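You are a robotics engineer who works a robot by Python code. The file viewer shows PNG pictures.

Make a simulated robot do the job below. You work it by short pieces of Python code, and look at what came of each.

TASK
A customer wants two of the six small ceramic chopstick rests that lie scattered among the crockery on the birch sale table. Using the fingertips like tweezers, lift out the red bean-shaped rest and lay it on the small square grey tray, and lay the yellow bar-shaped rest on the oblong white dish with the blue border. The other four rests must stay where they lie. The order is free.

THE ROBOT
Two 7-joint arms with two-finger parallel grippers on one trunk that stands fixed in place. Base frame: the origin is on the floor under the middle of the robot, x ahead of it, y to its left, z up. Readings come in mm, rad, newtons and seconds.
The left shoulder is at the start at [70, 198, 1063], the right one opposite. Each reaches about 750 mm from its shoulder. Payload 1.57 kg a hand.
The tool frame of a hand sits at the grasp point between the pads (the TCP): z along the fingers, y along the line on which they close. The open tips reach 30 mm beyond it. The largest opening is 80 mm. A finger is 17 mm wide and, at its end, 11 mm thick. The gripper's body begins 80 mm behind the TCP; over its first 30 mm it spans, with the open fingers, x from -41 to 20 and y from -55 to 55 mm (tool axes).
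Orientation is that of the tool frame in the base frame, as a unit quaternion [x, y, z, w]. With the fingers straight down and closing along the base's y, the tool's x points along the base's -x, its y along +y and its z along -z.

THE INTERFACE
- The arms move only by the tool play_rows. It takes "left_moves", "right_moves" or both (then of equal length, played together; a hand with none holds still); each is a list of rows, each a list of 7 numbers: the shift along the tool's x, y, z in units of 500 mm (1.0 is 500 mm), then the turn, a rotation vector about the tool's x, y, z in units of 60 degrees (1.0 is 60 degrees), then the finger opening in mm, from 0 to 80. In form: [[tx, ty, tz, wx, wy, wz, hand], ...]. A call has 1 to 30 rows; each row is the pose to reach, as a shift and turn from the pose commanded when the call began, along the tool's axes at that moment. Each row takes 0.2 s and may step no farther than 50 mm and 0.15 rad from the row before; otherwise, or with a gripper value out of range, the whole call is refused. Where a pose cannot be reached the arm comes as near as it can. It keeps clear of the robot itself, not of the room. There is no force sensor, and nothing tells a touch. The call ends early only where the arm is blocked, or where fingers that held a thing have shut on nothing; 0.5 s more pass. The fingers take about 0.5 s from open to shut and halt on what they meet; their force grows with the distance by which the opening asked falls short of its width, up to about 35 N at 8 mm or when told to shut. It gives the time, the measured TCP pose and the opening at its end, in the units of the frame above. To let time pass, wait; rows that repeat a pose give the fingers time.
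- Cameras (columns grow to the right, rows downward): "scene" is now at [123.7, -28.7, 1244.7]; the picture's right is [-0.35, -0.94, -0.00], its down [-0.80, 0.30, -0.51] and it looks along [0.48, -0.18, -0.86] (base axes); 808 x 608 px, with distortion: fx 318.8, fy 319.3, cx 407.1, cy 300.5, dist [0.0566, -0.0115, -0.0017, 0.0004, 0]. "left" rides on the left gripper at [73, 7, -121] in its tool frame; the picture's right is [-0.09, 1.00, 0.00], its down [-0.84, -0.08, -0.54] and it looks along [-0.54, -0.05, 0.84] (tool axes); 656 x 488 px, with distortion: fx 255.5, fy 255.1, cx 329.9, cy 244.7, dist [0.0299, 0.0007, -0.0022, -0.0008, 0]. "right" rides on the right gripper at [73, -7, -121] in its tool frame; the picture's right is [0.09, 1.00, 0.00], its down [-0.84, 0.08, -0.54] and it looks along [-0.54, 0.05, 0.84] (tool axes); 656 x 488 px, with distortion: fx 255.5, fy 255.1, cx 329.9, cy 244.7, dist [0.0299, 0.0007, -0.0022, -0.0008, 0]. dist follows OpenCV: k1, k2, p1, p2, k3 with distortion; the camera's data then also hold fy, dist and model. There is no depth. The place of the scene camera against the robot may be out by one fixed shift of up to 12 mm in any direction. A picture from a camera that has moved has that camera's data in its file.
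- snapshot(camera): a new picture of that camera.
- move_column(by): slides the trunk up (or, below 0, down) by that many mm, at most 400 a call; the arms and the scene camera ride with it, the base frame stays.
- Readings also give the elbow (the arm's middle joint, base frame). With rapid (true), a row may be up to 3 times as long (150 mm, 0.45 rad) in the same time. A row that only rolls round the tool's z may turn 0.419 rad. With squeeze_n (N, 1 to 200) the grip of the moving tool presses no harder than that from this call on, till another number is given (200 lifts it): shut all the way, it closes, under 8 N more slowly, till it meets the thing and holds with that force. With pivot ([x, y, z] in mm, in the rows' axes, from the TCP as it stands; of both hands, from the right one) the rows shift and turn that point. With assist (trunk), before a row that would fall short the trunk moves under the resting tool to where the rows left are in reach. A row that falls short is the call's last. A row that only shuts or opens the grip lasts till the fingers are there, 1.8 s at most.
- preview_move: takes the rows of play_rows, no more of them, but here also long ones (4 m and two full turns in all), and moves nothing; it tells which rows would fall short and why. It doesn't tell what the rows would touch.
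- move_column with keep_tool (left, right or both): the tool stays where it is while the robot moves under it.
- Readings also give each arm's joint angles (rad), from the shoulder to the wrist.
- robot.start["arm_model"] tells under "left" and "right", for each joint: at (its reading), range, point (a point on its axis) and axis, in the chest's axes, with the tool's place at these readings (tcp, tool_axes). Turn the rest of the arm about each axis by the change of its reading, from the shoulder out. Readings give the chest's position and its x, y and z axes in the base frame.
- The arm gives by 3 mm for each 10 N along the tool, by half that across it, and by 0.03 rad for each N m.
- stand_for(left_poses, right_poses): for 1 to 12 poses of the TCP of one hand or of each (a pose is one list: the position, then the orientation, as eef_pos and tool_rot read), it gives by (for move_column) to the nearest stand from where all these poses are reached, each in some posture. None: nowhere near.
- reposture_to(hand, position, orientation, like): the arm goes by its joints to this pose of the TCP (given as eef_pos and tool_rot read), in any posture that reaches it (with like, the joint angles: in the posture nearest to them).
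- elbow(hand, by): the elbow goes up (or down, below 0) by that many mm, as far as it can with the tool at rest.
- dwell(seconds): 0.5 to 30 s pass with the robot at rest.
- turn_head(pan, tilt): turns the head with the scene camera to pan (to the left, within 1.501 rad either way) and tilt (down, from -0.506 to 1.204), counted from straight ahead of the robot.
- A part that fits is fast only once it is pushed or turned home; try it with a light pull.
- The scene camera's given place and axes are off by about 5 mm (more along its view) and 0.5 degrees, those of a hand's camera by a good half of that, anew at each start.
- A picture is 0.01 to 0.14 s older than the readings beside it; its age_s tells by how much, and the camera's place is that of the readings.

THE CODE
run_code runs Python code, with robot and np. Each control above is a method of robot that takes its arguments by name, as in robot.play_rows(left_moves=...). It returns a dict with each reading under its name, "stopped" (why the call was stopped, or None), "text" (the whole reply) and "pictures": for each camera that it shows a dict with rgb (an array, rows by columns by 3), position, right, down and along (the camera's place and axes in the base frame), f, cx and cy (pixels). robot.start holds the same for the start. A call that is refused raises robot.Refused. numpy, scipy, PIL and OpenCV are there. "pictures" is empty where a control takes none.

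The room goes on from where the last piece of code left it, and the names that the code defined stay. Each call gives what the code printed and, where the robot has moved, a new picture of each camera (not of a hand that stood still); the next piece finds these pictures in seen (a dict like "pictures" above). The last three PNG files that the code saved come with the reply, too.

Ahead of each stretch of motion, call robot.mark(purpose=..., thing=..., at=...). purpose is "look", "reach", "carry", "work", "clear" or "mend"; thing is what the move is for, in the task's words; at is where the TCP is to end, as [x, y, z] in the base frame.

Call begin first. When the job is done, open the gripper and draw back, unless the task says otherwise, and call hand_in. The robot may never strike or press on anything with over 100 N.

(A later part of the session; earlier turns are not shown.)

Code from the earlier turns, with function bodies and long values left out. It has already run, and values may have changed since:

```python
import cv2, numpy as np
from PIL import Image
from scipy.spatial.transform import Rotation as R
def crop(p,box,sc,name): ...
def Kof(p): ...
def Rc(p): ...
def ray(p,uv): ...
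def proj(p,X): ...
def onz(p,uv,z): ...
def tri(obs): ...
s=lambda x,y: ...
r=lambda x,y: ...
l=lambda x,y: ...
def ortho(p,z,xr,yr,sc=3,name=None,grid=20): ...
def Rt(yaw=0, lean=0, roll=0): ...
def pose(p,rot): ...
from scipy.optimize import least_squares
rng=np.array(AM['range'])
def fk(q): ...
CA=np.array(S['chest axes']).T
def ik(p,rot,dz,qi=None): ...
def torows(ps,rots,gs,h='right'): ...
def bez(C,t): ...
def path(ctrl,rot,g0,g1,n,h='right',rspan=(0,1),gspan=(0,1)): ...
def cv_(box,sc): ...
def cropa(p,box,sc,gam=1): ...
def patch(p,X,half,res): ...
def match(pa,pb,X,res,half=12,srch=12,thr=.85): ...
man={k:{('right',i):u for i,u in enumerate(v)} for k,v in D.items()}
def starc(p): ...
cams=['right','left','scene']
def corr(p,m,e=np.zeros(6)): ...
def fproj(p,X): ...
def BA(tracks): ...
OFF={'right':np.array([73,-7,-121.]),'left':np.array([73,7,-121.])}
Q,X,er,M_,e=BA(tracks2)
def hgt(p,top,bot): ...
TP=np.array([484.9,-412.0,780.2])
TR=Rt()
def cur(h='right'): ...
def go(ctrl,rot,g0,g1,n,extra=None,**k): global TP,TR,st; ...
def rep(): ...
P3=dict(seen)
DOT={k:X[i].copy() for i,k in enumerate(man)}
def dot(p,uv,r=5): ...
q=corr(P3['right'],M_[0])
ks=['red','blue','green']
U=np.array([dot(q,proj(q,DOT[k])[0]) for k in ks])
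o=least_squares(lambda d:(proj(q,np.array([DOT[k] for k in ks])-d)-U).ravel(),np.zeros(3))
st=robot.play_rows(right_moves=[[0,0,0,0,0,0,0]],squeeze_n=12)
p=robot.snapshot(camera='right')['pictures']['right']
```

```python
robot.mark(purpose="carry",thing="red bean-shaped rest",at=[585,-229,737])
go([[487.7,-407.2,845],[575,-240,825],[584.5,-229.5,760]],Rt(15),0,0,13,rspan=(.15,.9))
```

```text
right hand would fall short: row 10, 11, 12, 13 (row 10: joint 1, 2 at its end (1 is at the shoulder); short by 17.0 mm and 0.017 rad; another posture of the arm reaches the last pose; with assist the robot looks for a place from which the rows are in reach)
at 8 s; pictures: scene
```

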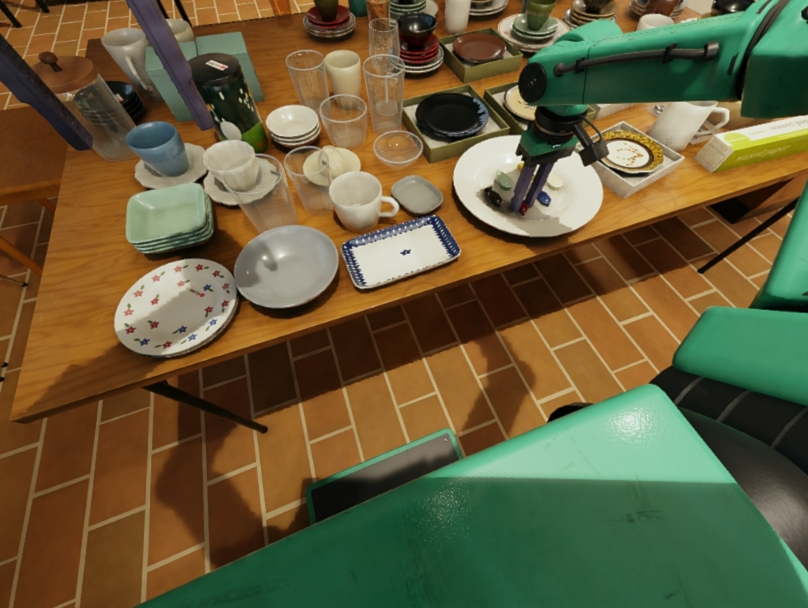

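```python
qn=np.array(st['right_joint angles']);print(CA@fk(qn)[0]+np.array(st['chest position']))
def ikB(p,rot,dz):
    pc=CA.T@(np.array(p)-np.array(st['chest position'])-[0,0,dz]);Rm=CA.T@rot.as_matrix()
    lo=rng[:,0]+.02;hi=rng[:,1]-.02;lo[1]=1.6
    def f(q):
        a,b,_=fk(q); return np.r_[a-pc,3000*R.from_matrix(b@Rm.T).as_rotvec(),.3*(q-qn)]
    o=least_squares(f,qn,bounds=(lo,hi),max_nfev=200)
    return o.x,np.linalg.norm(o.fun[:6])
for dz in (0,-60,-100,-150):
  for k,tip,yaw,leans in [('tray',[585,-229,715],15,(0,4,8,12)),('trayN',[572,-236,715],15,(0,3,6)),('yel',[567,-463,711],0,(10,14,18,22)),('dish',[464,-165,710],0,(15,))]:
    out=[]
    for lean in leans:
        rot=Rt(yaw,lean);q,e_2=ikB(np.array(tip)-30*rot.apply([0,0,1]),rot,dz);out.append((lean,round(e_2,1),round(q[0],2),round(q[1],2)))
    print(dz,k,[tuple(float(v) for v in o) for o in out])
```

```text
[ 486.9 -402.7  742.8]
0 tray [(0.0, 41.8, -1.13, 2.55), (4.0, 26.1, -1.13, 2.55), (8.0, 11.0, -1.13, 2.55), (12.0, 0.0, -1.11, 2.55)]
0 trayN [(0.0, 28.2, -1.13, 2.55), (3.0, 16.4, -1.13, 2.55), (6.0, 4.9, -1.13, 2.55)]
0 yel [(10.0, 8.4, -1.13, 2.51), (14.0, 0.0, -1.13, 2.33), (18.0, 0.0, -1.11, 2.18), (22.0, 0.0, -1.04, 2.12)]
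0 dish [(15.0, 0.0, -0.95, 2.31)]
-60 tray [(0.0, 28.1, -1.13, 2.55), (4.0, 11.6, -1.13, 2.55), (8.0, 0.0, -1.09, 2.55), (12.0, 0.0, -0.99, 2.54)]
-60 trayN [(0.0, 13.9, -1.13, 2.55), (3.0, 1.5, -1.13, 2.55), (6.0, 0.0, -1.04, 2.54)]
-60 yel [(10.0, 0.0, -1.13, 2.35), (14.0, 0.0, -1.04, 2.25), (18.0, 0.0, -0.96, 2.17), (22.0, 0.0, -0.88, 2.1)]
-60 dish [(15.0, 0.0, -0.72, 2.34)]
-100 tray [(0.0, 24.4, -1.13, 2.55), (4.0, 7.7, -1.13, 2.55), (8.0, 0.0, -1.04, 2.55), (12.0, 0.0, -0.92, 2.54)]
-100 trayN [(0.0, 10.0, -1.13, 2.55), (3.0, 0.0, -1.1, 2.55), (6.0, 0.0, -1.01, 2.53)]
-100 yel [(10.0, 0.0, -1.08, 2.36), (14.0, 0.0, -0.97, 2.27), (18.0, 0.0, -0.88, 2.18), (22.0, 0.0, -0.8, 2.11)]
-100 dish [(15.0, 0.0, -0.59, 2.37)]
-150 tray [(0.0, 26.2, -1.13, 2.55), (4.0, 9.5, -1.13, 2.55), (8.0, 0.0, -1.03, 2.55), (12.0, 0.0, -0.9, 2.52)]
-150 trayN [(0.0, 11.9, -1.13, 2.55), (3.0, 0.0, -1.12, 2.55), (6.0, 0.0, -0.98, 2.54)]
-150 yel [(10.0, 0.0, -1.04, 2.43), (14.0, 0.0, -0.92, 2.31), (18.0, 0.0, -0.82, 2.23), (22.0, 0.0, -0.74, 2.14)]
-150 dish [(15.0, 0.0, -0.47, 2.4)]
at 8 s; pictures: none, as the robot has not moved
```

```python
for lean,xy in [(2,(574,-233)),(3,(574,-233)),(4,(574,-233)),(5,(574,-233)),(4,(577,-232)),(5,(578,-232))]:
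    rot=Rt(16,lean);t_=np.array([*xy,708.])-30*rot.apply([0,0,1])
    rows=path([[487.7,-407.2,815],[520,-335,830],t_+[0,0,95]],rot,0,0,12,rspan=(.15,.9))+torows([t_+[0,0,82],t_+[0,0,68]],[rot]*2,[0,0])
    print(lean,xy,robot.preview_move(right_moves=rows)['text'])
```

```text
2 (574, -233) right hand would fall short: row 14 (row 14: joint 1, 2 at its end (1 is at the shoulder); short by 7.0 mm and 0.0 rad; another posture of the arm reaches the last pose; with assist the robot looks for a place from which the rows are in reach)
3 (574, -233) every row is in reach
4 (574, -233) every row is in reach
5 (574, -233) every row is in reach
4 (577, -232) every row is in reach
5 (578, -232) every row is in reach
at 8 s; pictures: scene
```

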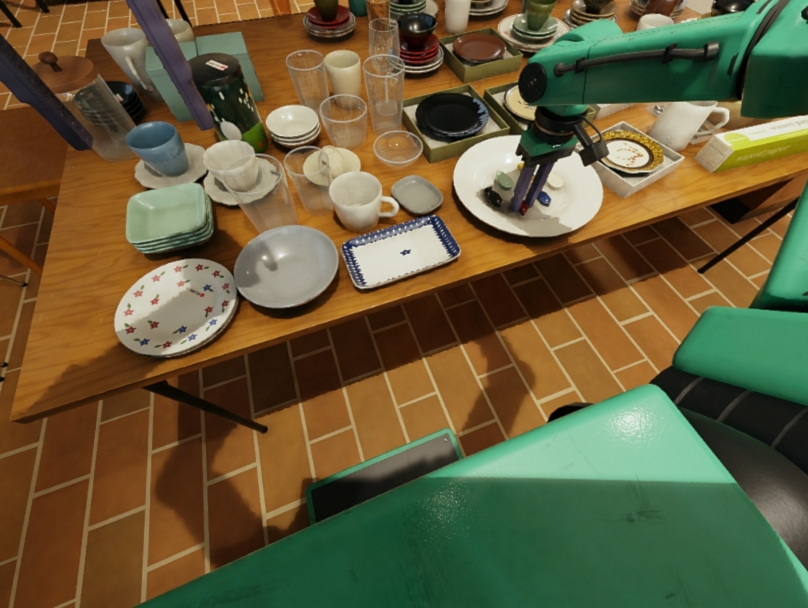

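```python
TP=np.array([489,-407.3,739.5])
rotT=Rt(16,4.5);tT=np.array([577,-232.3,708.])-30*rotT.apply([0,0,1])
robot.mark(purpose="carry",thing="red bean-shaped rest",at=[float(v) for v in tT])
go([[489,-407.3,815],[520,-335,830],tT+[0,0,95]],rotT,0,0,12,rspan=(.15,.9));print(TP)
```

```text
None {'time': 10.4, 'right_eef_pos': [576.2, -231.2, 833.5], 'right_tool_rot': [-0.139, 0.99, 0.005, 0.038], 'right_finger_gap': 18.9, 'right_joint angles': [-1.08, 2.555, 0.993, 1.307, 2.016, -1.342, 0.291], 'right_elbow': [272.2, -318.2, 1073.7], 'chest position': [3.9, -0.0, 984.9]}
[ 574.7 -232.9  832.9]
at 10 s; pictures: scene, right
```

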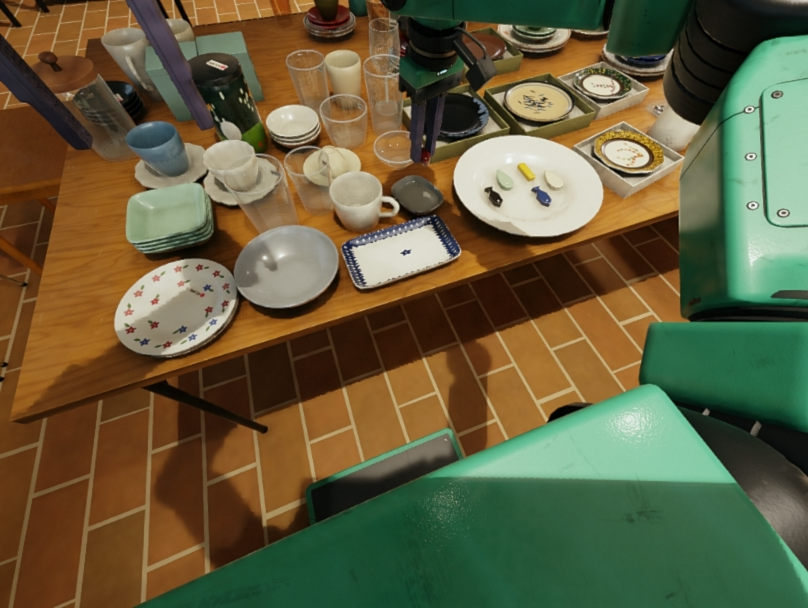

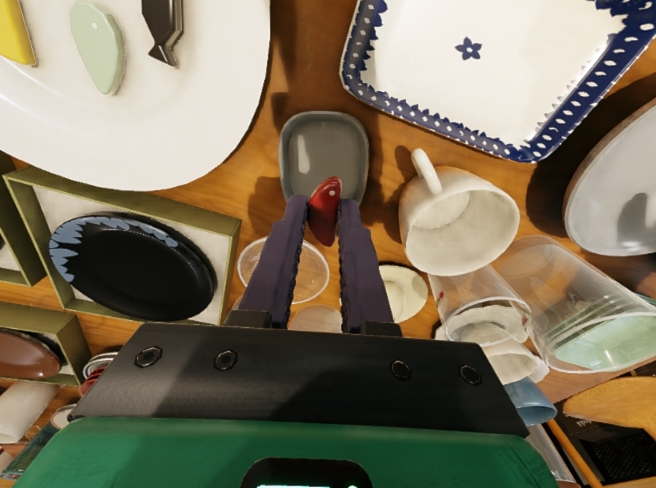

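```python
P5=dict(seen);st5=st
robot.mark(purpose="carry",thing="red bean-shaped rest",at=[float(v) for v in tT])
st=robot.move_column(by=-70);rep();TP=TP-[0,0,70]
P6={c:robot.snapshot(camera=c)['pictures'][c] for c in cams}
print(P5['right']['position']-TR.apply(OFF['right']),P6['right']['position']-TR.apply(OFF['right']))
C=lambda P,c:corr(P[c],M_[cams.index(c)])
vs=[Q[('right',2)],C(P3,'right'),C(P5,'right'),C(P6,'right'),Q[('left',2)],Q[('scene',2)]]
ims=[ortho(v,705,(520,650),(-300,-160),3.2,None,20) for v in vs]
Image.fromarray(np.vstack([np.hstack(ims[:3]),np.hstack(ims[3:])])).save('a.png')
```

```text
None {'time': 11.8, 'right_eef_pos': [573.4, -230.4, 765.2], 'right_tool_rot': [-0.139, 0.99, 0.005, 0.039], 'right_finger_gap': 18.9, 'right_joint angles': [-1.077, 2.552, 0.995, 1.311, 2.016, -1.346, 0.293], 'right_elbow': [272.3, -316.0, 1003.7], 'chest position': [2.9, -0.9, 914.3]}
[ 575.  -231.4  832.7] [ 573.2 -230.4  763.7]
at 12 s; pictures: scene, right, left, a.png
```

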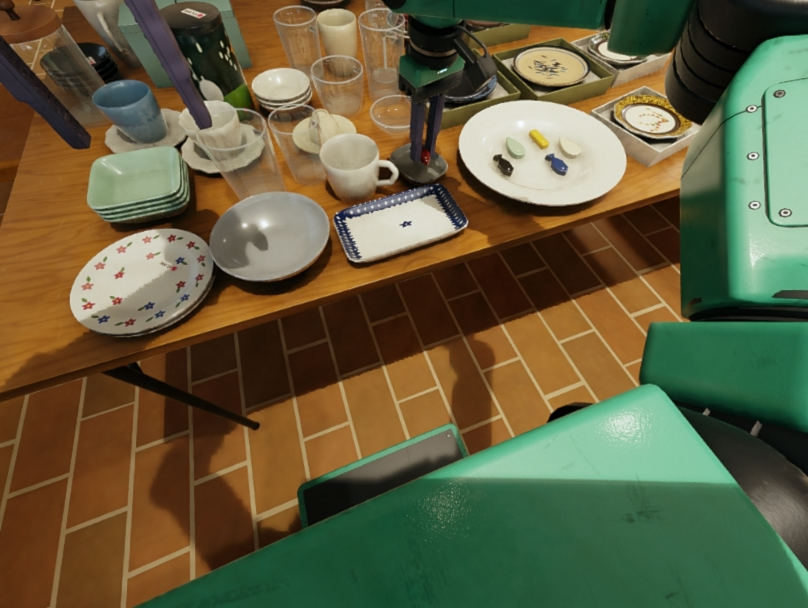

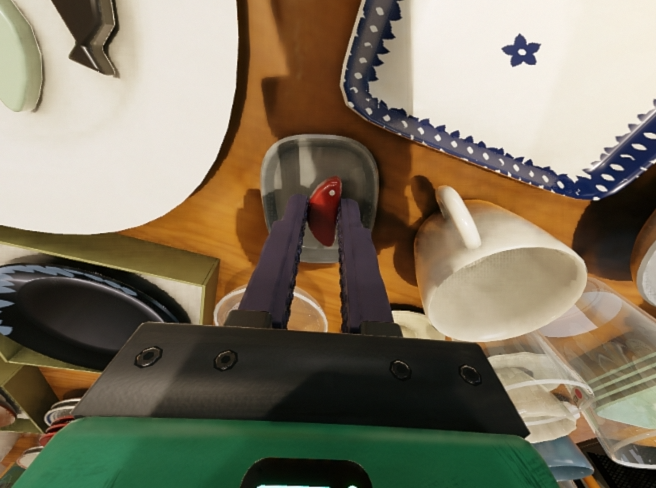

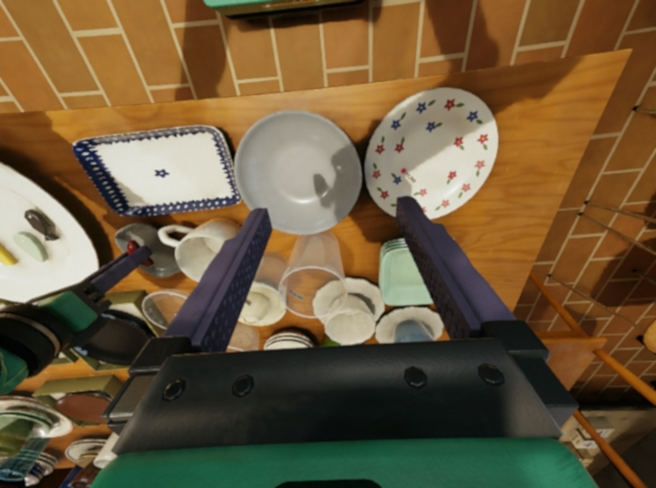

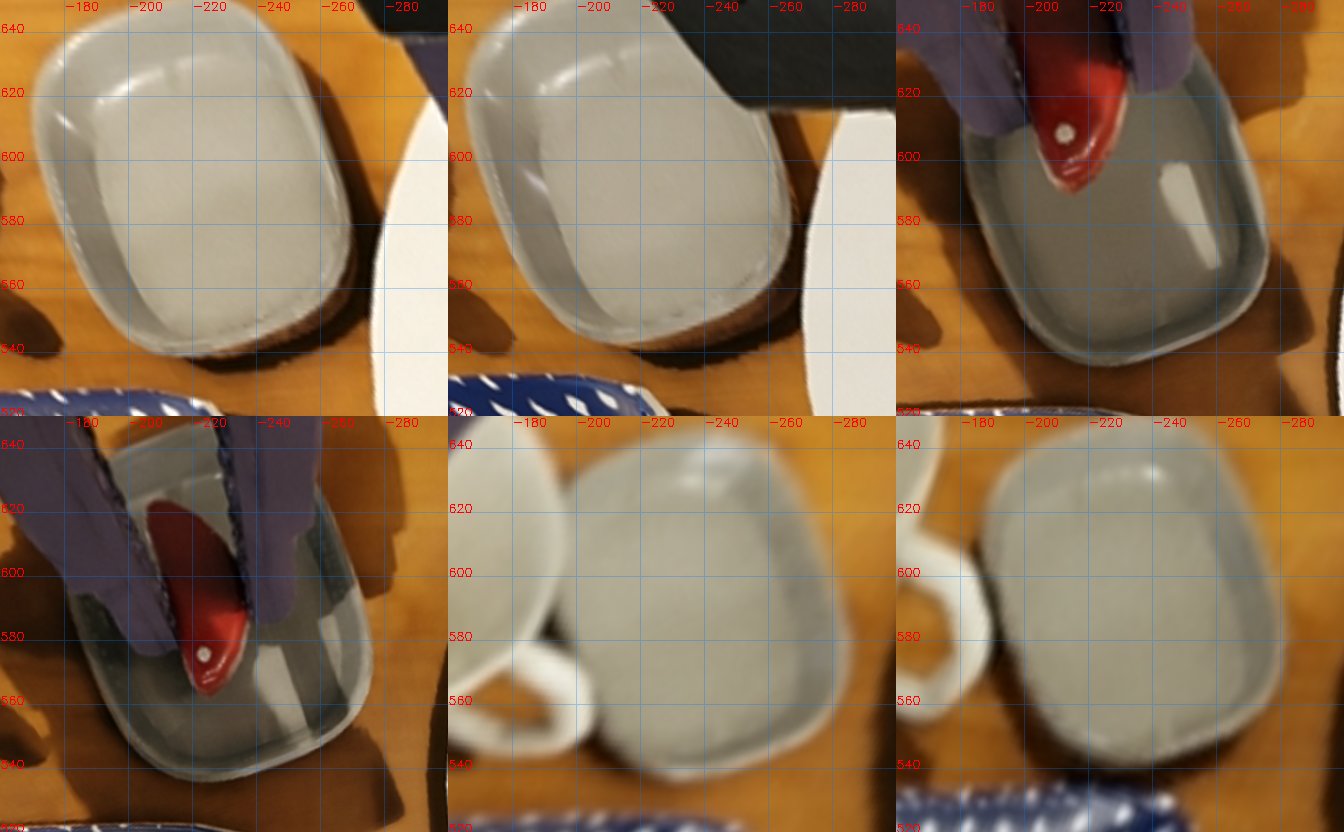

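```python
def starw(p,z):
    g=patch(p,np.array([464,-161,z]),20,1.);w=np.clip(np.median(g)-g-40,0,None);A,B=np.mgrid[-20:21,-20:21]
    return np.array([464+(A*w).sum()/w.sum(),-161+(B*w).sum()/w.sum(),z])
for v in [C(P5,'right'),C(P6,'right'),C(P6,'left'),C(P6,'scene'),Q[('right',1)]]: print(starw(v,706.4))
def hp(a): return cv2.GaussianBlur(a,(0,0),1)-cv2.GaussianBlur(a,(0,0),5)
for xy in [(500,-268),(480,-272),(655,-280),(640,-160),(420,-290)]:
  for a,b in [(Q[('right',2)],C(P5,'right')),(Q[('right',2)],Q[('left',1)]),(Q[('right',2)],Q[('scene',1)])]:
    sc=[]
    for z in range(690,712):
        A,B=patch(a,np.array([*xy,z]),14,1.),patch(b,np.array([*xy,z]),14,1.)
        sc.append(-1 if A is None or B is None else np.corrcoef(hp(A).ravel(),hp(B).ravel())[0,1])
    print(xy,690+np.argmax(sc),round(max(sc),2))
def enh(im):
    g=cv2.cvtColor(im,cv2.COLOR_RGB2GRAY);g=cv2.createCLAHE(4,(3,3)).apply(g);return np.dstack([g]*3)
vs=[Q[('right',2)],C(P3,'right'),C(P5,'right'),C(P6,'right'),Q[('left',0)],Q[('scene',2)]]
ims=[enh(ortho(v,707,(520,650),(-300,-160),3.2,None,20)) for v in vs]
Image.fromarray(np.vstack([np.hstack(ims[:3]),np.hstack(ims[3:])])).save('a.png')
crop(P6['scene'],(370,120,470,200),10,'b.png')
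```

```text
Traceback (most recent call last):
  File "code20", line 5, in <module>
    for v in [C(P5,'right'),C(P6,'right'),C(P6,'left'),C(P6,'scene'),Q[('right',1)]]: print(starw(v,706.4))
                                                                                            ~~~~~^^^^^^^^^
  File "code20", line 3, in starw
    g=patch(p,np.array([464,-161,z]),20,1.);w=np.clip(np.median(g)-g-40,0,None);A,B=np.mgrid[-20:21,-20:21]
                                                      ~~~~~~~~~^^^
TypeError: unsupported operand type(s) for /: 'NoneType' and 'int'
at 12 s; pictures: none, as the robot has not moved
```

```python
def starw(p,z):
    g=patch(p,np.array([464,-161,z]),14,1.)
    if g is None: return None
    w=np.clip(np.median(g)-g-40,0,None);A,B=np.mgrid[-14:15,-14:15]
    return np.array([464+(A*w).sum()/w.sum(),-161+(B*w).sum()/w.sum(),z])
for v in [C(P5,'right'),C(P6,'right'),C(P6,'left'),C(P6,'scene'),Q[('right',1)]]: print(starw(v,706.4))
print(onz(C(P5,'right'),(468.5,48),706.4),onz(C(P6,'right'),(520.5,51),706.4))
def hp(a): return cv2.GaussianBlur(a,(0,0),1)-cv2.GaussianBlur(a,(0,0),5)
for xy in [(500,-268),(480,-272),(655,-280),(640,-160),(420,-290)]:
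  for a,b in [(Q[('right',2)],C(P5,'right')),(Q[('right',2)],Q[('left',1)]),(Q[('right',2)],Q[('scene',1)])]:
    sc=[]
    for z in range(690,712):
        A,B=patch(a,np.array([*xy,z]),14,1.),patch(b,np.array([*xy,z]),14,1.)
        sc.append(-1 if A is None or B is None else np.corrcoef(hp(A).ravel(),hp(B).ravel())[0,1])
    print(xy,690+np.argmax(sc),round(max(sc),2))
def enh(im):
    g=cv2.cvtColor(im,cv2.COLOR_RGB2GRAY);g=cv2.createCLAHE(4,(3,3)).apply(g);return np.dstack([g]*3)
vs=[Q[('right',2)],C(P3,'right'),C(P5,'right'),C(P6,'right'),Q[('left',0)],Q[('scene',2)]]
ims=[enh(ortho(v,707,(520,650),(-300,-160),3.2,None,20)) for v in vs]
Image.fromarray(np.vstack([np.hstack(ims[:3]),np.hstack(ims[3:])])).save('a.png')
crop(P6['scene'],(370,120,470,200),10,'b.png')
```

```text
[ 465.  -160.   706.4]
[ 464.5 -159.8  706.4]
[ 464.8 -161.1  706.4]
[ 464.6 -161.6  706.4]
[ 464.1 -161.1  706.4]
[ 464.5 -160.9  706.4] [ 464.5 -160.5  706.4]
(500, -268) 710 0.22
(500, -268) 711 0.06
(500, -268) 701 0.04
(480, -272) 690 -1
(480, -272) 708 0.42
(480, -272) 707 0.13
(655, -280) 701 0.01
(655, -280) 692 0.08
(655, -280) 706 0.11
(640, -160) 702 0.12
(640, -160) 706 0.03
(640, -160) 699 0.55
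(420, -290) 690 -1
(420, -290) 702 0.93
(420, -290) 700 0.94
at 12 s; pictures: a.png, b.png
```

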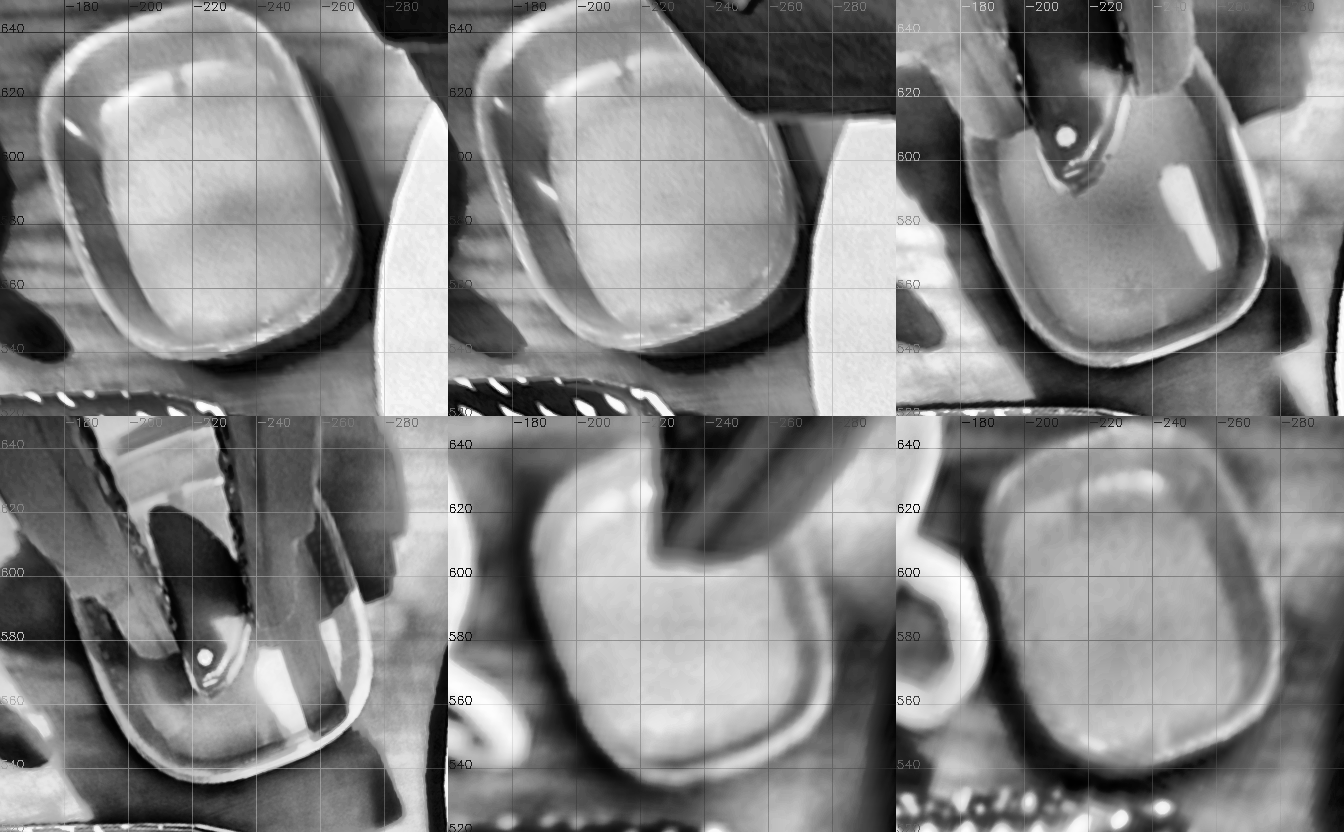

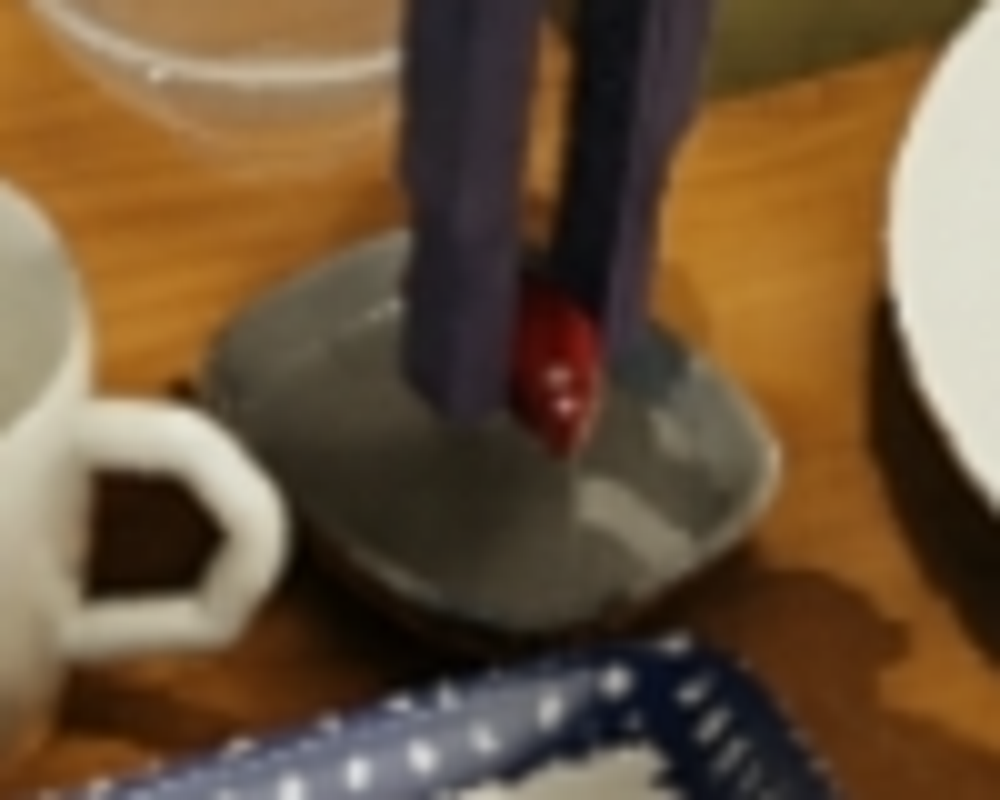

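```python
TP=np.array([573.3,-230.7,764.0])
robot.mark(purpose="carry",thing="red bean-shaped rest",at=[575.5,-231.7,737])
go([[575.5,-231.7,737]],TR,0,0,5)
p=robot.snapshot(camera='right')['pictures']['right'];crop(p,(230,140,430,300),5,'a.png');print(p['position']-TR.apply(OFF['right']),dot(p,(332,193)),dot(P6['right'],(332,193)))
crop(robot.snapshot(camera='scene')['pictures']['scene'],(370,120,470,200),10,'b.png')
```

```text
None {'time': 13.1, 'right_eef_pos': [576.4, -232.5, 739.4], 'right_tool_rot': [-0.138, 0.99, 0.006, 0.039], 'right_finger_gap': 18.9, 'right_joint angles': [-1.124, 2.555, 0.977, 1.307, 1.998, -1.29, 0.291], 'right_elbow': [275.2, -315.7, 994.0], 'chest position': [2.6, -0.5, 914.4]}
[ 576.  -233.6  739.8] [331.2 194.1] [331.7 192.1]
at 13 s; pictures: scene, right, a.png, b.png
```

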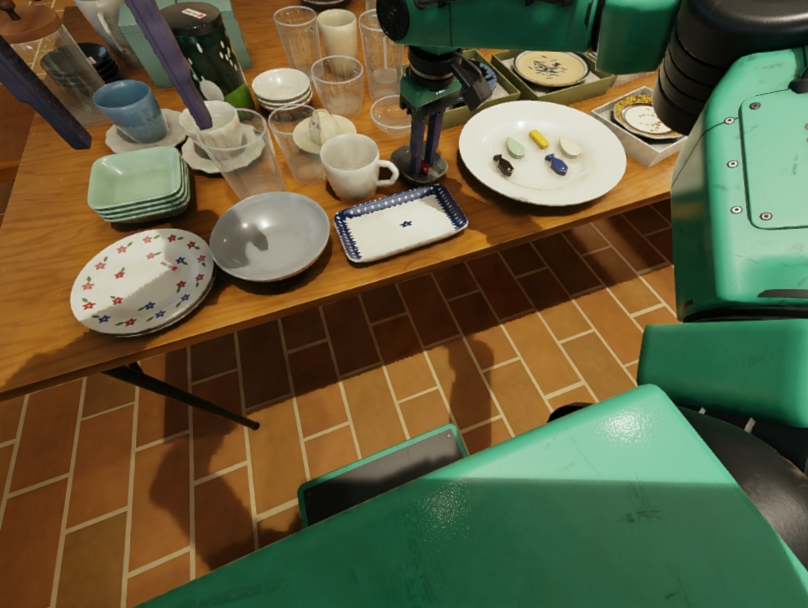

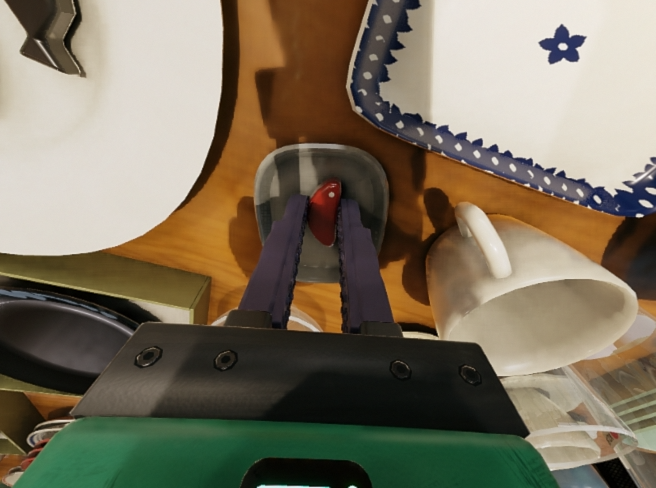

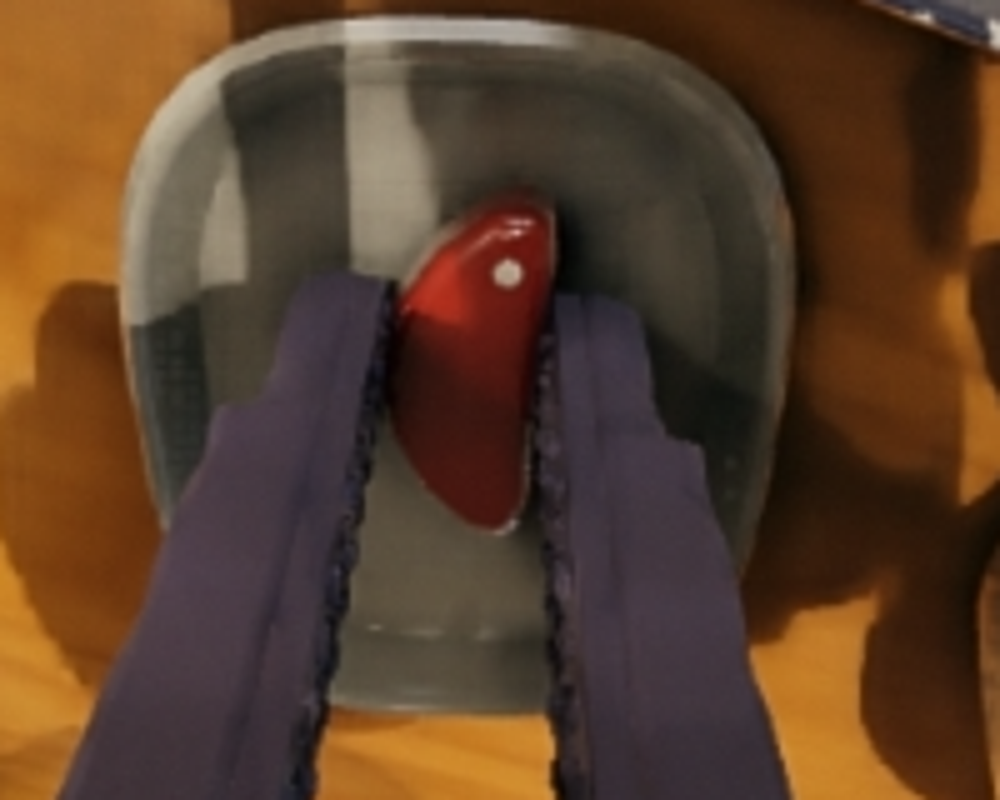

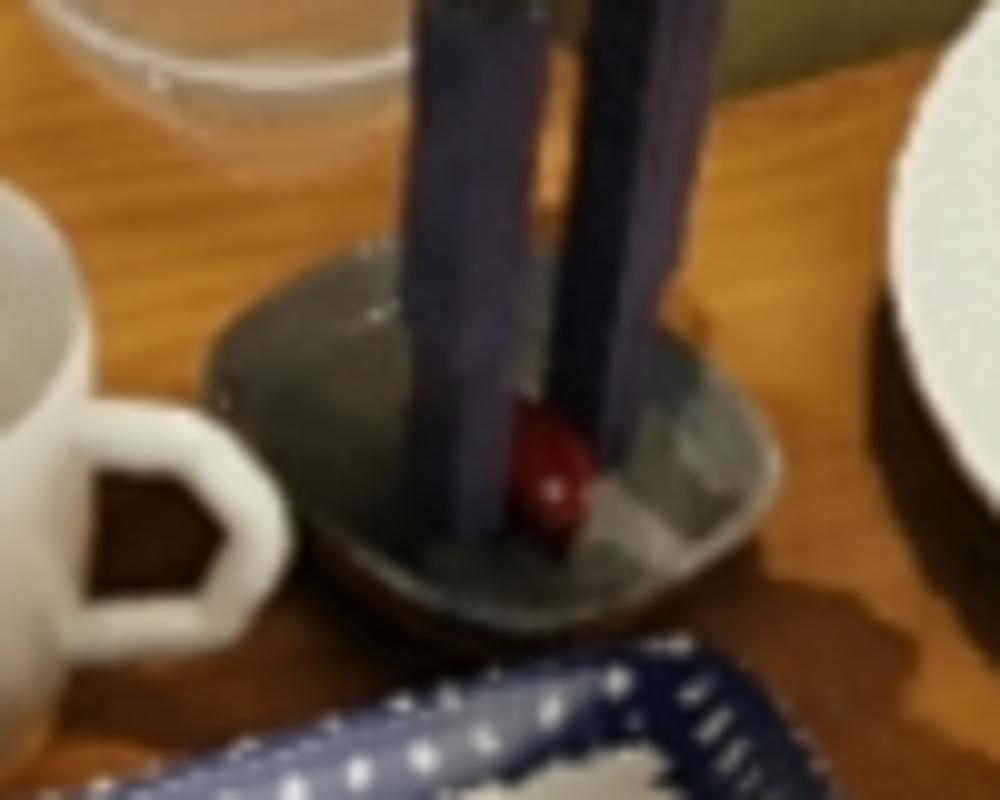

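```python
rotY=Rt(-1,11);zY=rotY.apply([0,0,1]);tY=np.array([567,-463.5,712.])-30*zY
ctrl=[TP+[-5,0,95],tY-105*zY,tY-28*zY]
rows=path(ctrl,rotY,31,31,12,rspan=(.15,.9))
pv=robot.preview_move(right_moves=rows+torows([tY-14*zY,tY+2*zY],[rotY]*2,[31,31]))['text'];print(pv);print(path.last)
if 'every row' in pv:
    robot.mark(purpose="clear",thing="red bean-shaped rest",at=[575.5,-231.7,739])
    st=robot.play_rows(right_moves=[[0,0,-2/500,0,0,0,31]]);TP=TP+TR.apply([0,0,-2]);rep()
    if st['right_finger_gap']>26:
        robot.mark(purpose="reach",thing="yellow bar-shaped rest",at=[float(v) for v in tY])
        go(ctrl,rotY,31,31,12,rspan=(.15,.9));print(TP)
```

```text
every row is in reach
[[ 575.2 -232.   742.8]
 [ 573.9 -235.9  758.1]
 [ 571.2 -249.1  777.9]
 [ 567.5 -273.1  795.8]
 [ 563.3 -304.5  808.7]
 [ 559.1 -339.8  816.1]
 [ 555.5 -375.9  817.9]
 [ 552.9 -409.8  814.1]
 [ 551.9 -438.3  804.2]
 [ 552.8 -456.7  789. ]
 [ 554.9 -462.8  774.6]
 [ 555.9 -463.3  768.9]]
None {'time': 13.8, 'right_eef_pos': [576.2, -232.8, 739.7], 'right_tool_rot': [-0.138, 0.99, 0.006, 0.038], 'right_finger_gap': 31.4, 'right_joint angles': [-1.124, 2.553, 0.976, 1.311, 1.998, -1.29, 0.293], 'right_elbow': [275.2, -315.7, 994.0], 'chest position': [3.2, -0.9, 914.3]}
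None {'time': 16.4, 'right_eef_pos': [555.7, -465.8, 770.0], 'right_tool_rot': [0.011, 0.995, 0.0, 0.097], 'right_finger_gap': 31.4, 'right_joint angles': [-1.056, 2.232, 0.892, 1.031, 1.962, -1.319, 0.026], 'right_elbow': [227.5, -383.1, 981.7], 'chest position': [3.5, -1.2, 914.9]}
[ 555.9 -463.3  768.9]
at 16 s; pictures: scene, right
```

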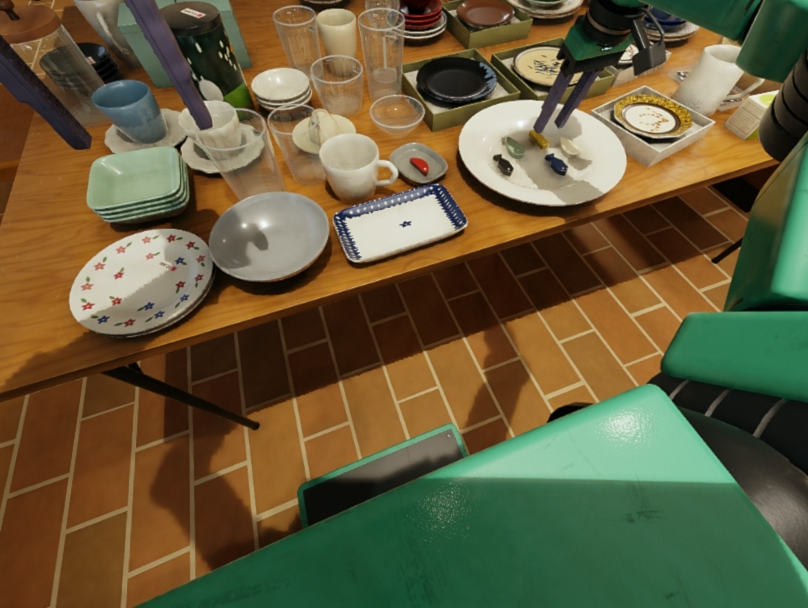

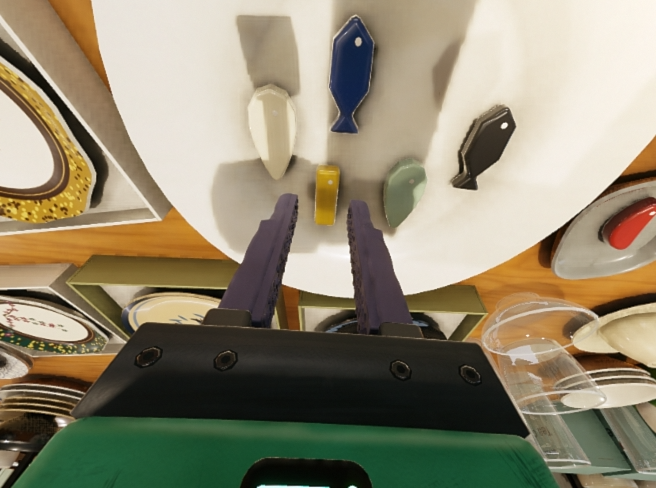

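```python
P7=dict(seen);q=C(P7,'right');t7=P7['right']['position']-TR.apply(OFF['right']);print(t7)
ks=['blue','black','green','yel'];U=np.array([dot(q,u,4) for u in [(358,42),(504,125),(415,173),(330,182)]]);print(U,proj(q,[DOT[k] for k in ks]))
o=least_squares(lambda d:(proj(q,np.array([DOT[k] for k in ks])-d)-U).ravel(),np.zeros(3));print(o.x,o.fun,t7+o.x)
q['position']=q['position']+o.x;t7=t7+o.x
ortho(q,717.3,(500,620),(-530,-390),7,'a.png',10);crop(q,(240,110,440,270),5,'b.png')
```

```text
[ 555.2 -466.8  769.1]
[[357.9  41.2]
 [503.9 125.1]
 [413.5 171.1]
 [329.9 181.7]] [[359.2  38.2]
 [501.7 123. ]
 [412.4 178.2]
 [329.8 180.2]]
[-0.5 -0.6  1.3] [ 2.2 -1.9 -2.6 -2.  -0.8  6.8  0.8 -1.7] [ 554.7 -467.4  770.4]
at 16 s; pictures: a.png, b.png
```

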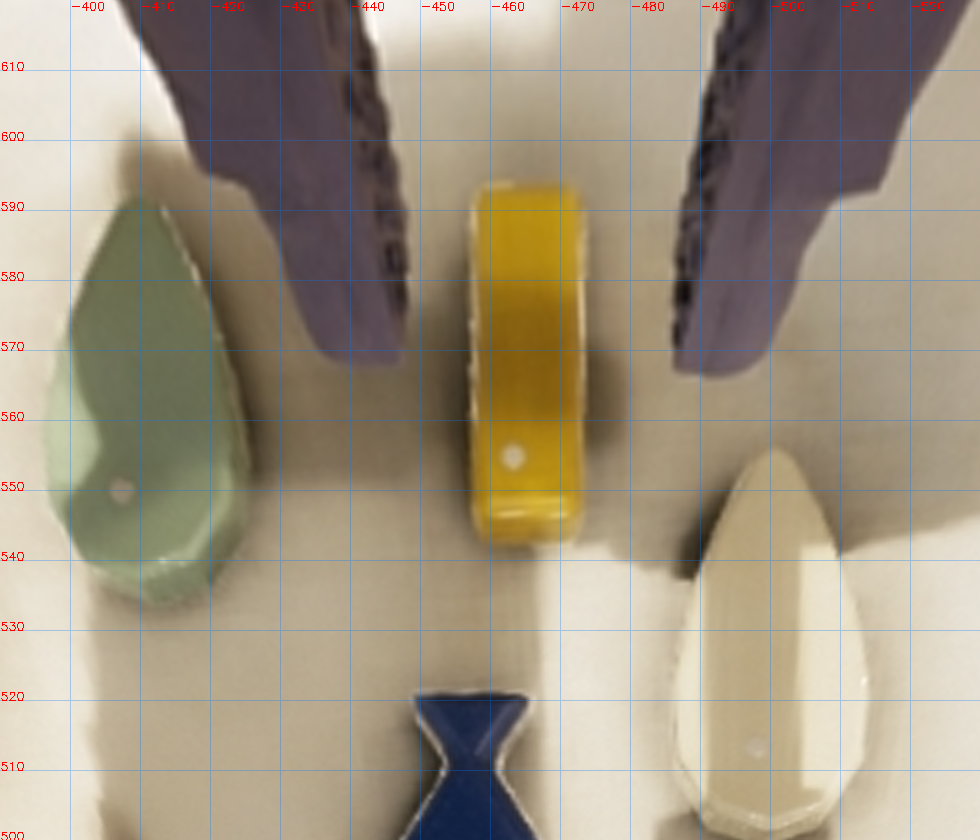

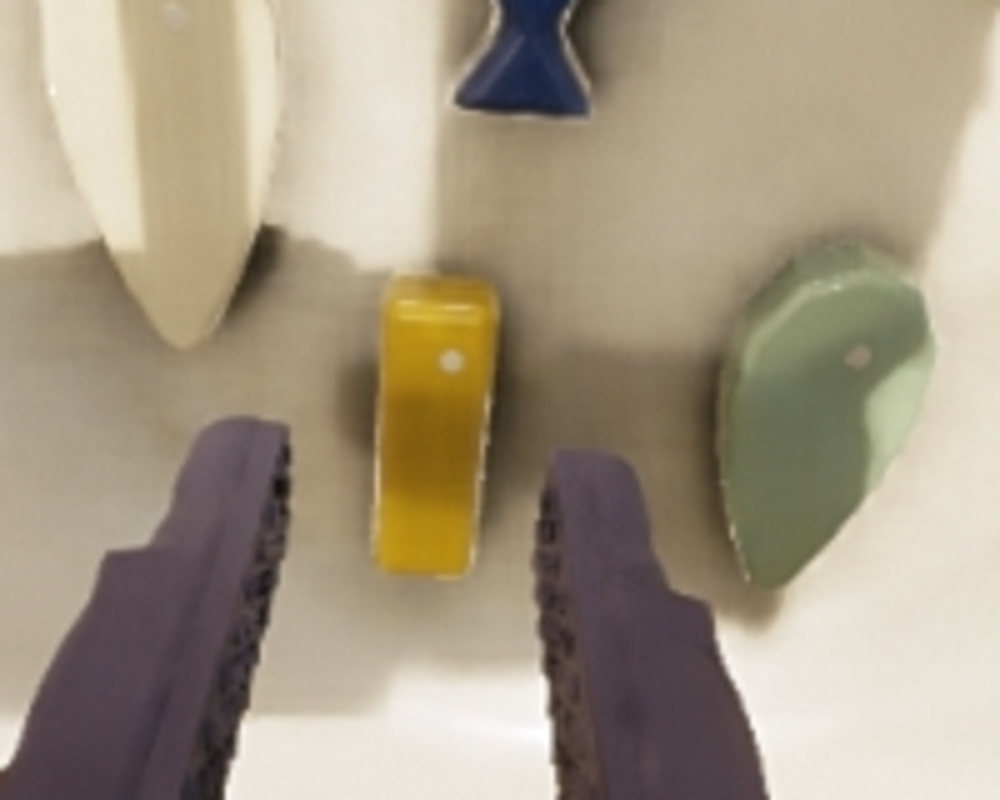

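```python
q=C(P7,'right');t7=P7['right']['position']-TR.apply(OFF['right'])
U[2]=cv_((240,110),5)(857,356)
o=least_squares(lambda d:(proj(q,np.array([DOT[k] for k in ks])-d)-U).ravel(),np.zeros(3));print(o.x,o.fun,t7+o.x)
q['position']=q['position']+o.x;t7=t7+o.x
c7=cv_((240,110),5)
print([onz(q,c7(*u),717) for u in [(385,320),(497,325),(374,560),(476,565),(440,305),(425,577)]])
print(hgt(q,c7(440,305),c7(441,274)))
print(R.from_quat(st['right_tool_rot']).apply([-1,0,0])*100,TR.apply([-1,0,0])*100)
```

```text
[-0.6  0.4 -2.3] [ 0.7 -0.8 -1.4  0.3  1.4 -0.1 -0.7  1. ] [ 554.6 -466.4  766.7]
[array([ 547.4, -471.6,  717. ]), array([ 547. , -456.7,  717. ]), array([ 588.3, -472. ,  717. ]), array([ 588. , -456.1,  717. ]), array([ 544.7, -464.5,  717. ]), array([ 591.1, -463.9,  717. ])]
(array([ 544.4, -464.5,  717.5]), array([ 544.4, -464.5,  708.8]))
[98.1 -2.2 19.3] [98.1 -1.7 19.1]
at 16 s; pictures: none, as the robot has not moved
```

```python
TP=np.array([554.7,-466.4,767.7]);rotY=Rt(0.2,11);zY=rotY.apply([0,0,1]);tY=np.array([568.5,-464.1,712.])-30*zY
robot.mark(purpose="reach",thing="yellow bar-shaped rest",at=[float(v) for v in tY])
go([tY-14*zY,tY],rotY,28,28,4)
P8={c:robot.snapshot(camera=c)['pictures'][c] for c in ('right','scene')}
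q=C(P8,'right');t8=P8['right']['position']-TR.apply(OFF['right']);print(TP,t8,proj(q,[DOT[k] for k in ks]))
crop(q,(240,130,440,290),5,'a.png');crop(P8['scene'],(490,100,590,180),10,'b.png')
```

```text
None {'time': 17.6, 'right_eef_pos': [564.5, -462.3, 742.1], 'right_tool_rot': [-0.002, 0.996, -0.001, 0.092], 'right_finger_gap': 28.4, 'right_joint angles': [-1.148, 2.276, 0.906, 0.969, 1.984, -1.271, -0.016], 'right_elbow': [241.0, -373.9, 969.6], 'chest position': [3.5, -1.1, 914.9]}
[ 562.8 -464.1  741.4] [ 565.8 -462.   742.9] [[361.8  13.3]
 [530.5 126.3]
 [420.2 188.7]
 [323.4 188.6]]
at 18 s; pictures: scene, right, a.png, b.png
```

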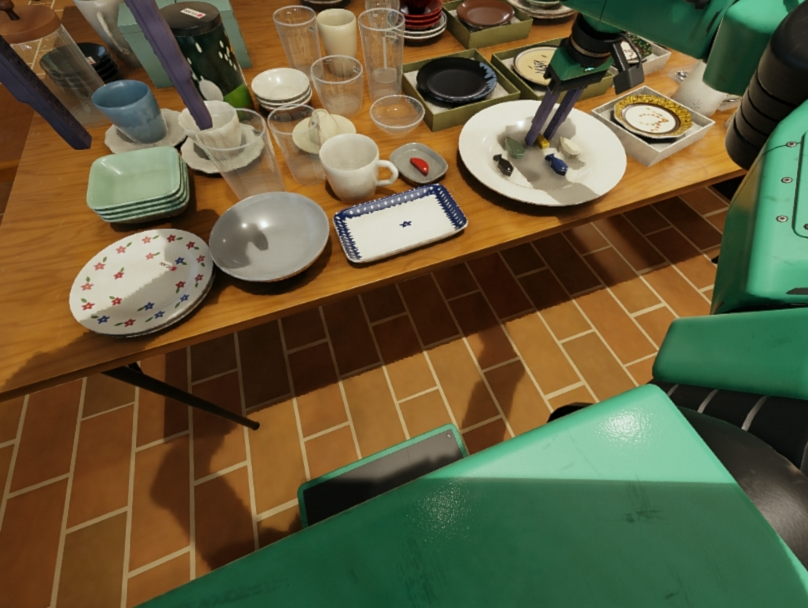

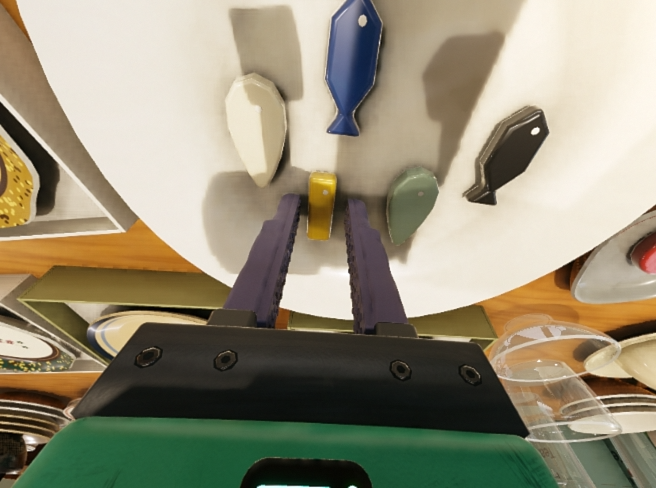

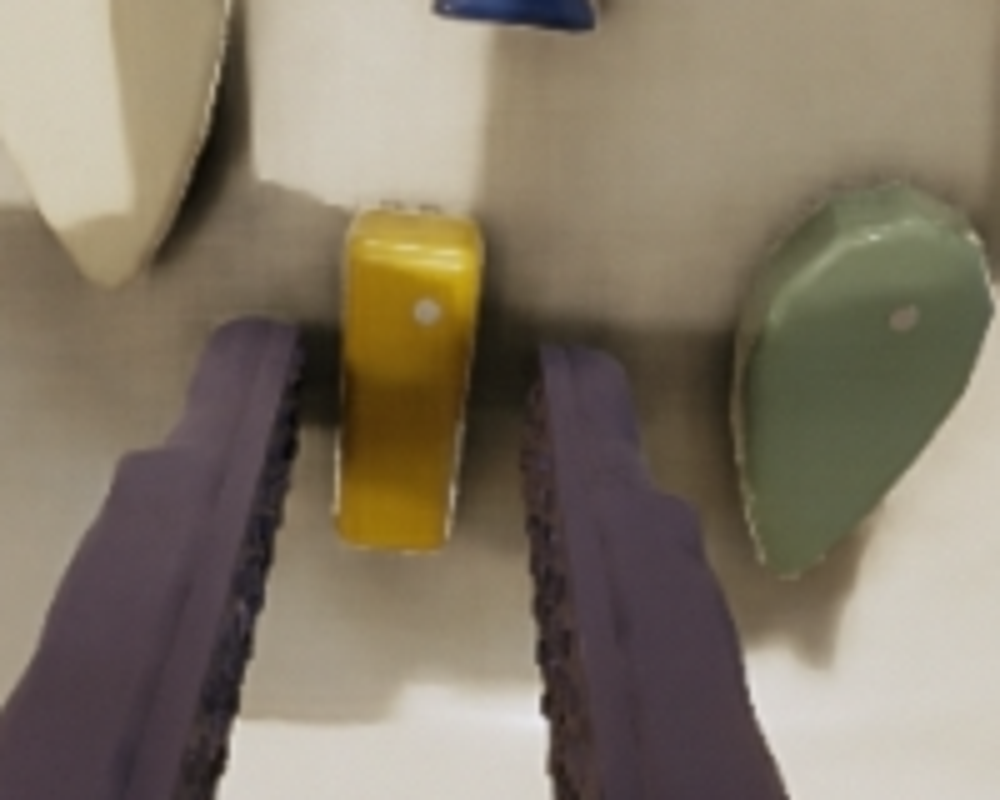

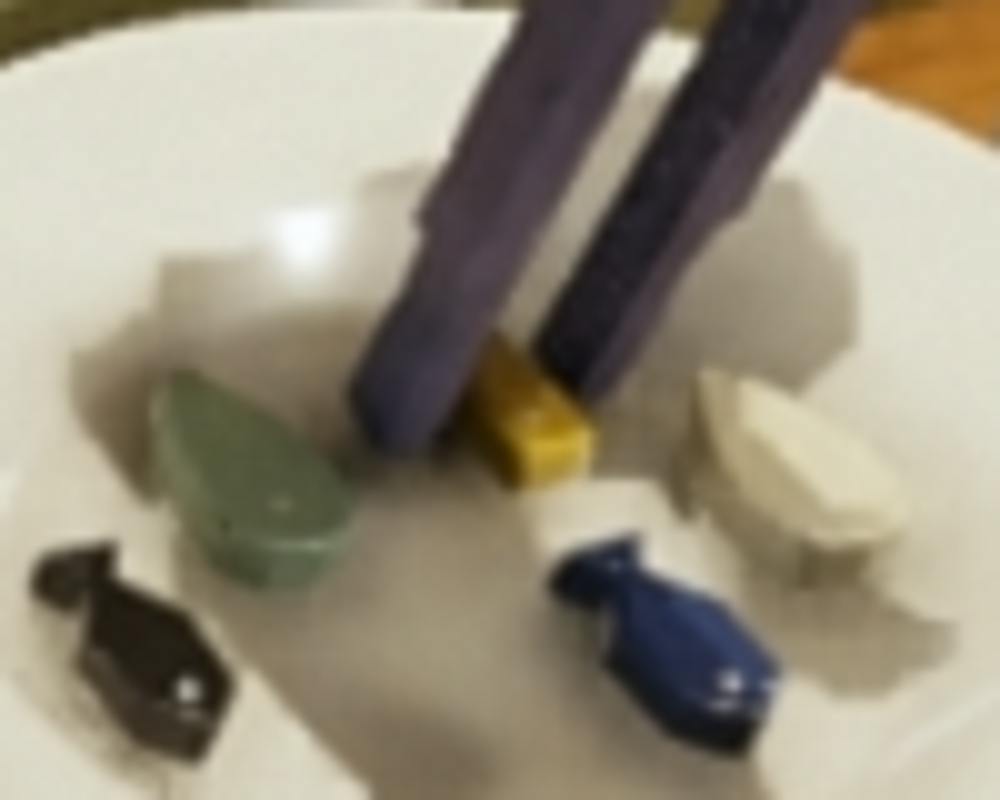

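```python
c8=cv_((240,130),5);U=np.array([dot(q,(362,20),7),dot(q,(535,131),5),c8(903,317),c8(426,312)])
o=least_squares(lambda d:(proj(q,np.array([DOT[k] for k in ks])-d)-U).ravel(),np.zeros(3));t8=P8['right']['position']-R.from_quat(st['right_tool_rot']).apply(OFF['right'])+o.x;print(o.x,o.fun,t8)
if t8[2]<742.5:
    robot.mark(purpose="reach",thing="yellow bar-shaped rest",at=[float(v) for v in tY])
    st=robot.play_rows(right_moves=[[0,0,0,0,0,0,0]],squeeze_n=12);rep()
    p9=robot.snapshot(camera='right')['pictures']['right'];crop(p9,(240,130,440,290),5,'a.png');print(p9['position']-R.from_quat(st['right_tool_rot']).apply(OFF['right']))
tD=np.array([465,-165,712-2.4])-30*zY
ctrl=[TP-95*zY,tD+[10,-20,95],tD+[0,0,14]]
rows=path(ctrl,rotY,0,0,14);print(path.last)
print(robot.preview_move(right_moves=rows+torows([tD],[rotY],[0]))['text'])
```

```text
[-1.2 -0.5 -2.8] [ 1.2 -1.2 -1.9  0.6  1.3  0.2 -0.8  1. ] [ 563.8 -462.7  739.3]
None {'time': 19.1, 'right_eef_pos': [563.4, -461.3, 743.0], 'right_tool_rot': [-0.001, 0.996, 0.001, 0.093], 'right_finger_gap': 15.7, 'right_joint angles': [-1.145, 2.272, 0.906, 0.972, 1.984, -1.271, -0.016], 'right_elbow': [238.1, -372.1, 973.1], 'chest position': [3.4, -1.1, 914.9]}
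[ 563.8 -462.5  741.8]
[[ 561.7 -463.8  746.7]
 [ 557.9 -459.8  760.5]
 [ 550.9 -446.5  777.6]
 [ 541.5 -423.2  792.6]
 [ 530.7 -392.7  803.5]
 [ 519.2 -357.8  810.1]
 [ 507.6 -320.8  812.6]
 [ 496.2 -283.5  811.3]
 [ 485.5 -248.1  806.1]
 [ 476.  -216.6  797.2]
 [ 468.2 -191.1  785. ]
 [ 462.8 -174.2  770.6]
 [ 460.  -166.6  758.1]
 [ 459.3 -165.   753. ]]
every row is in reach
at 19 s; pictures: scene, right, a.png
```

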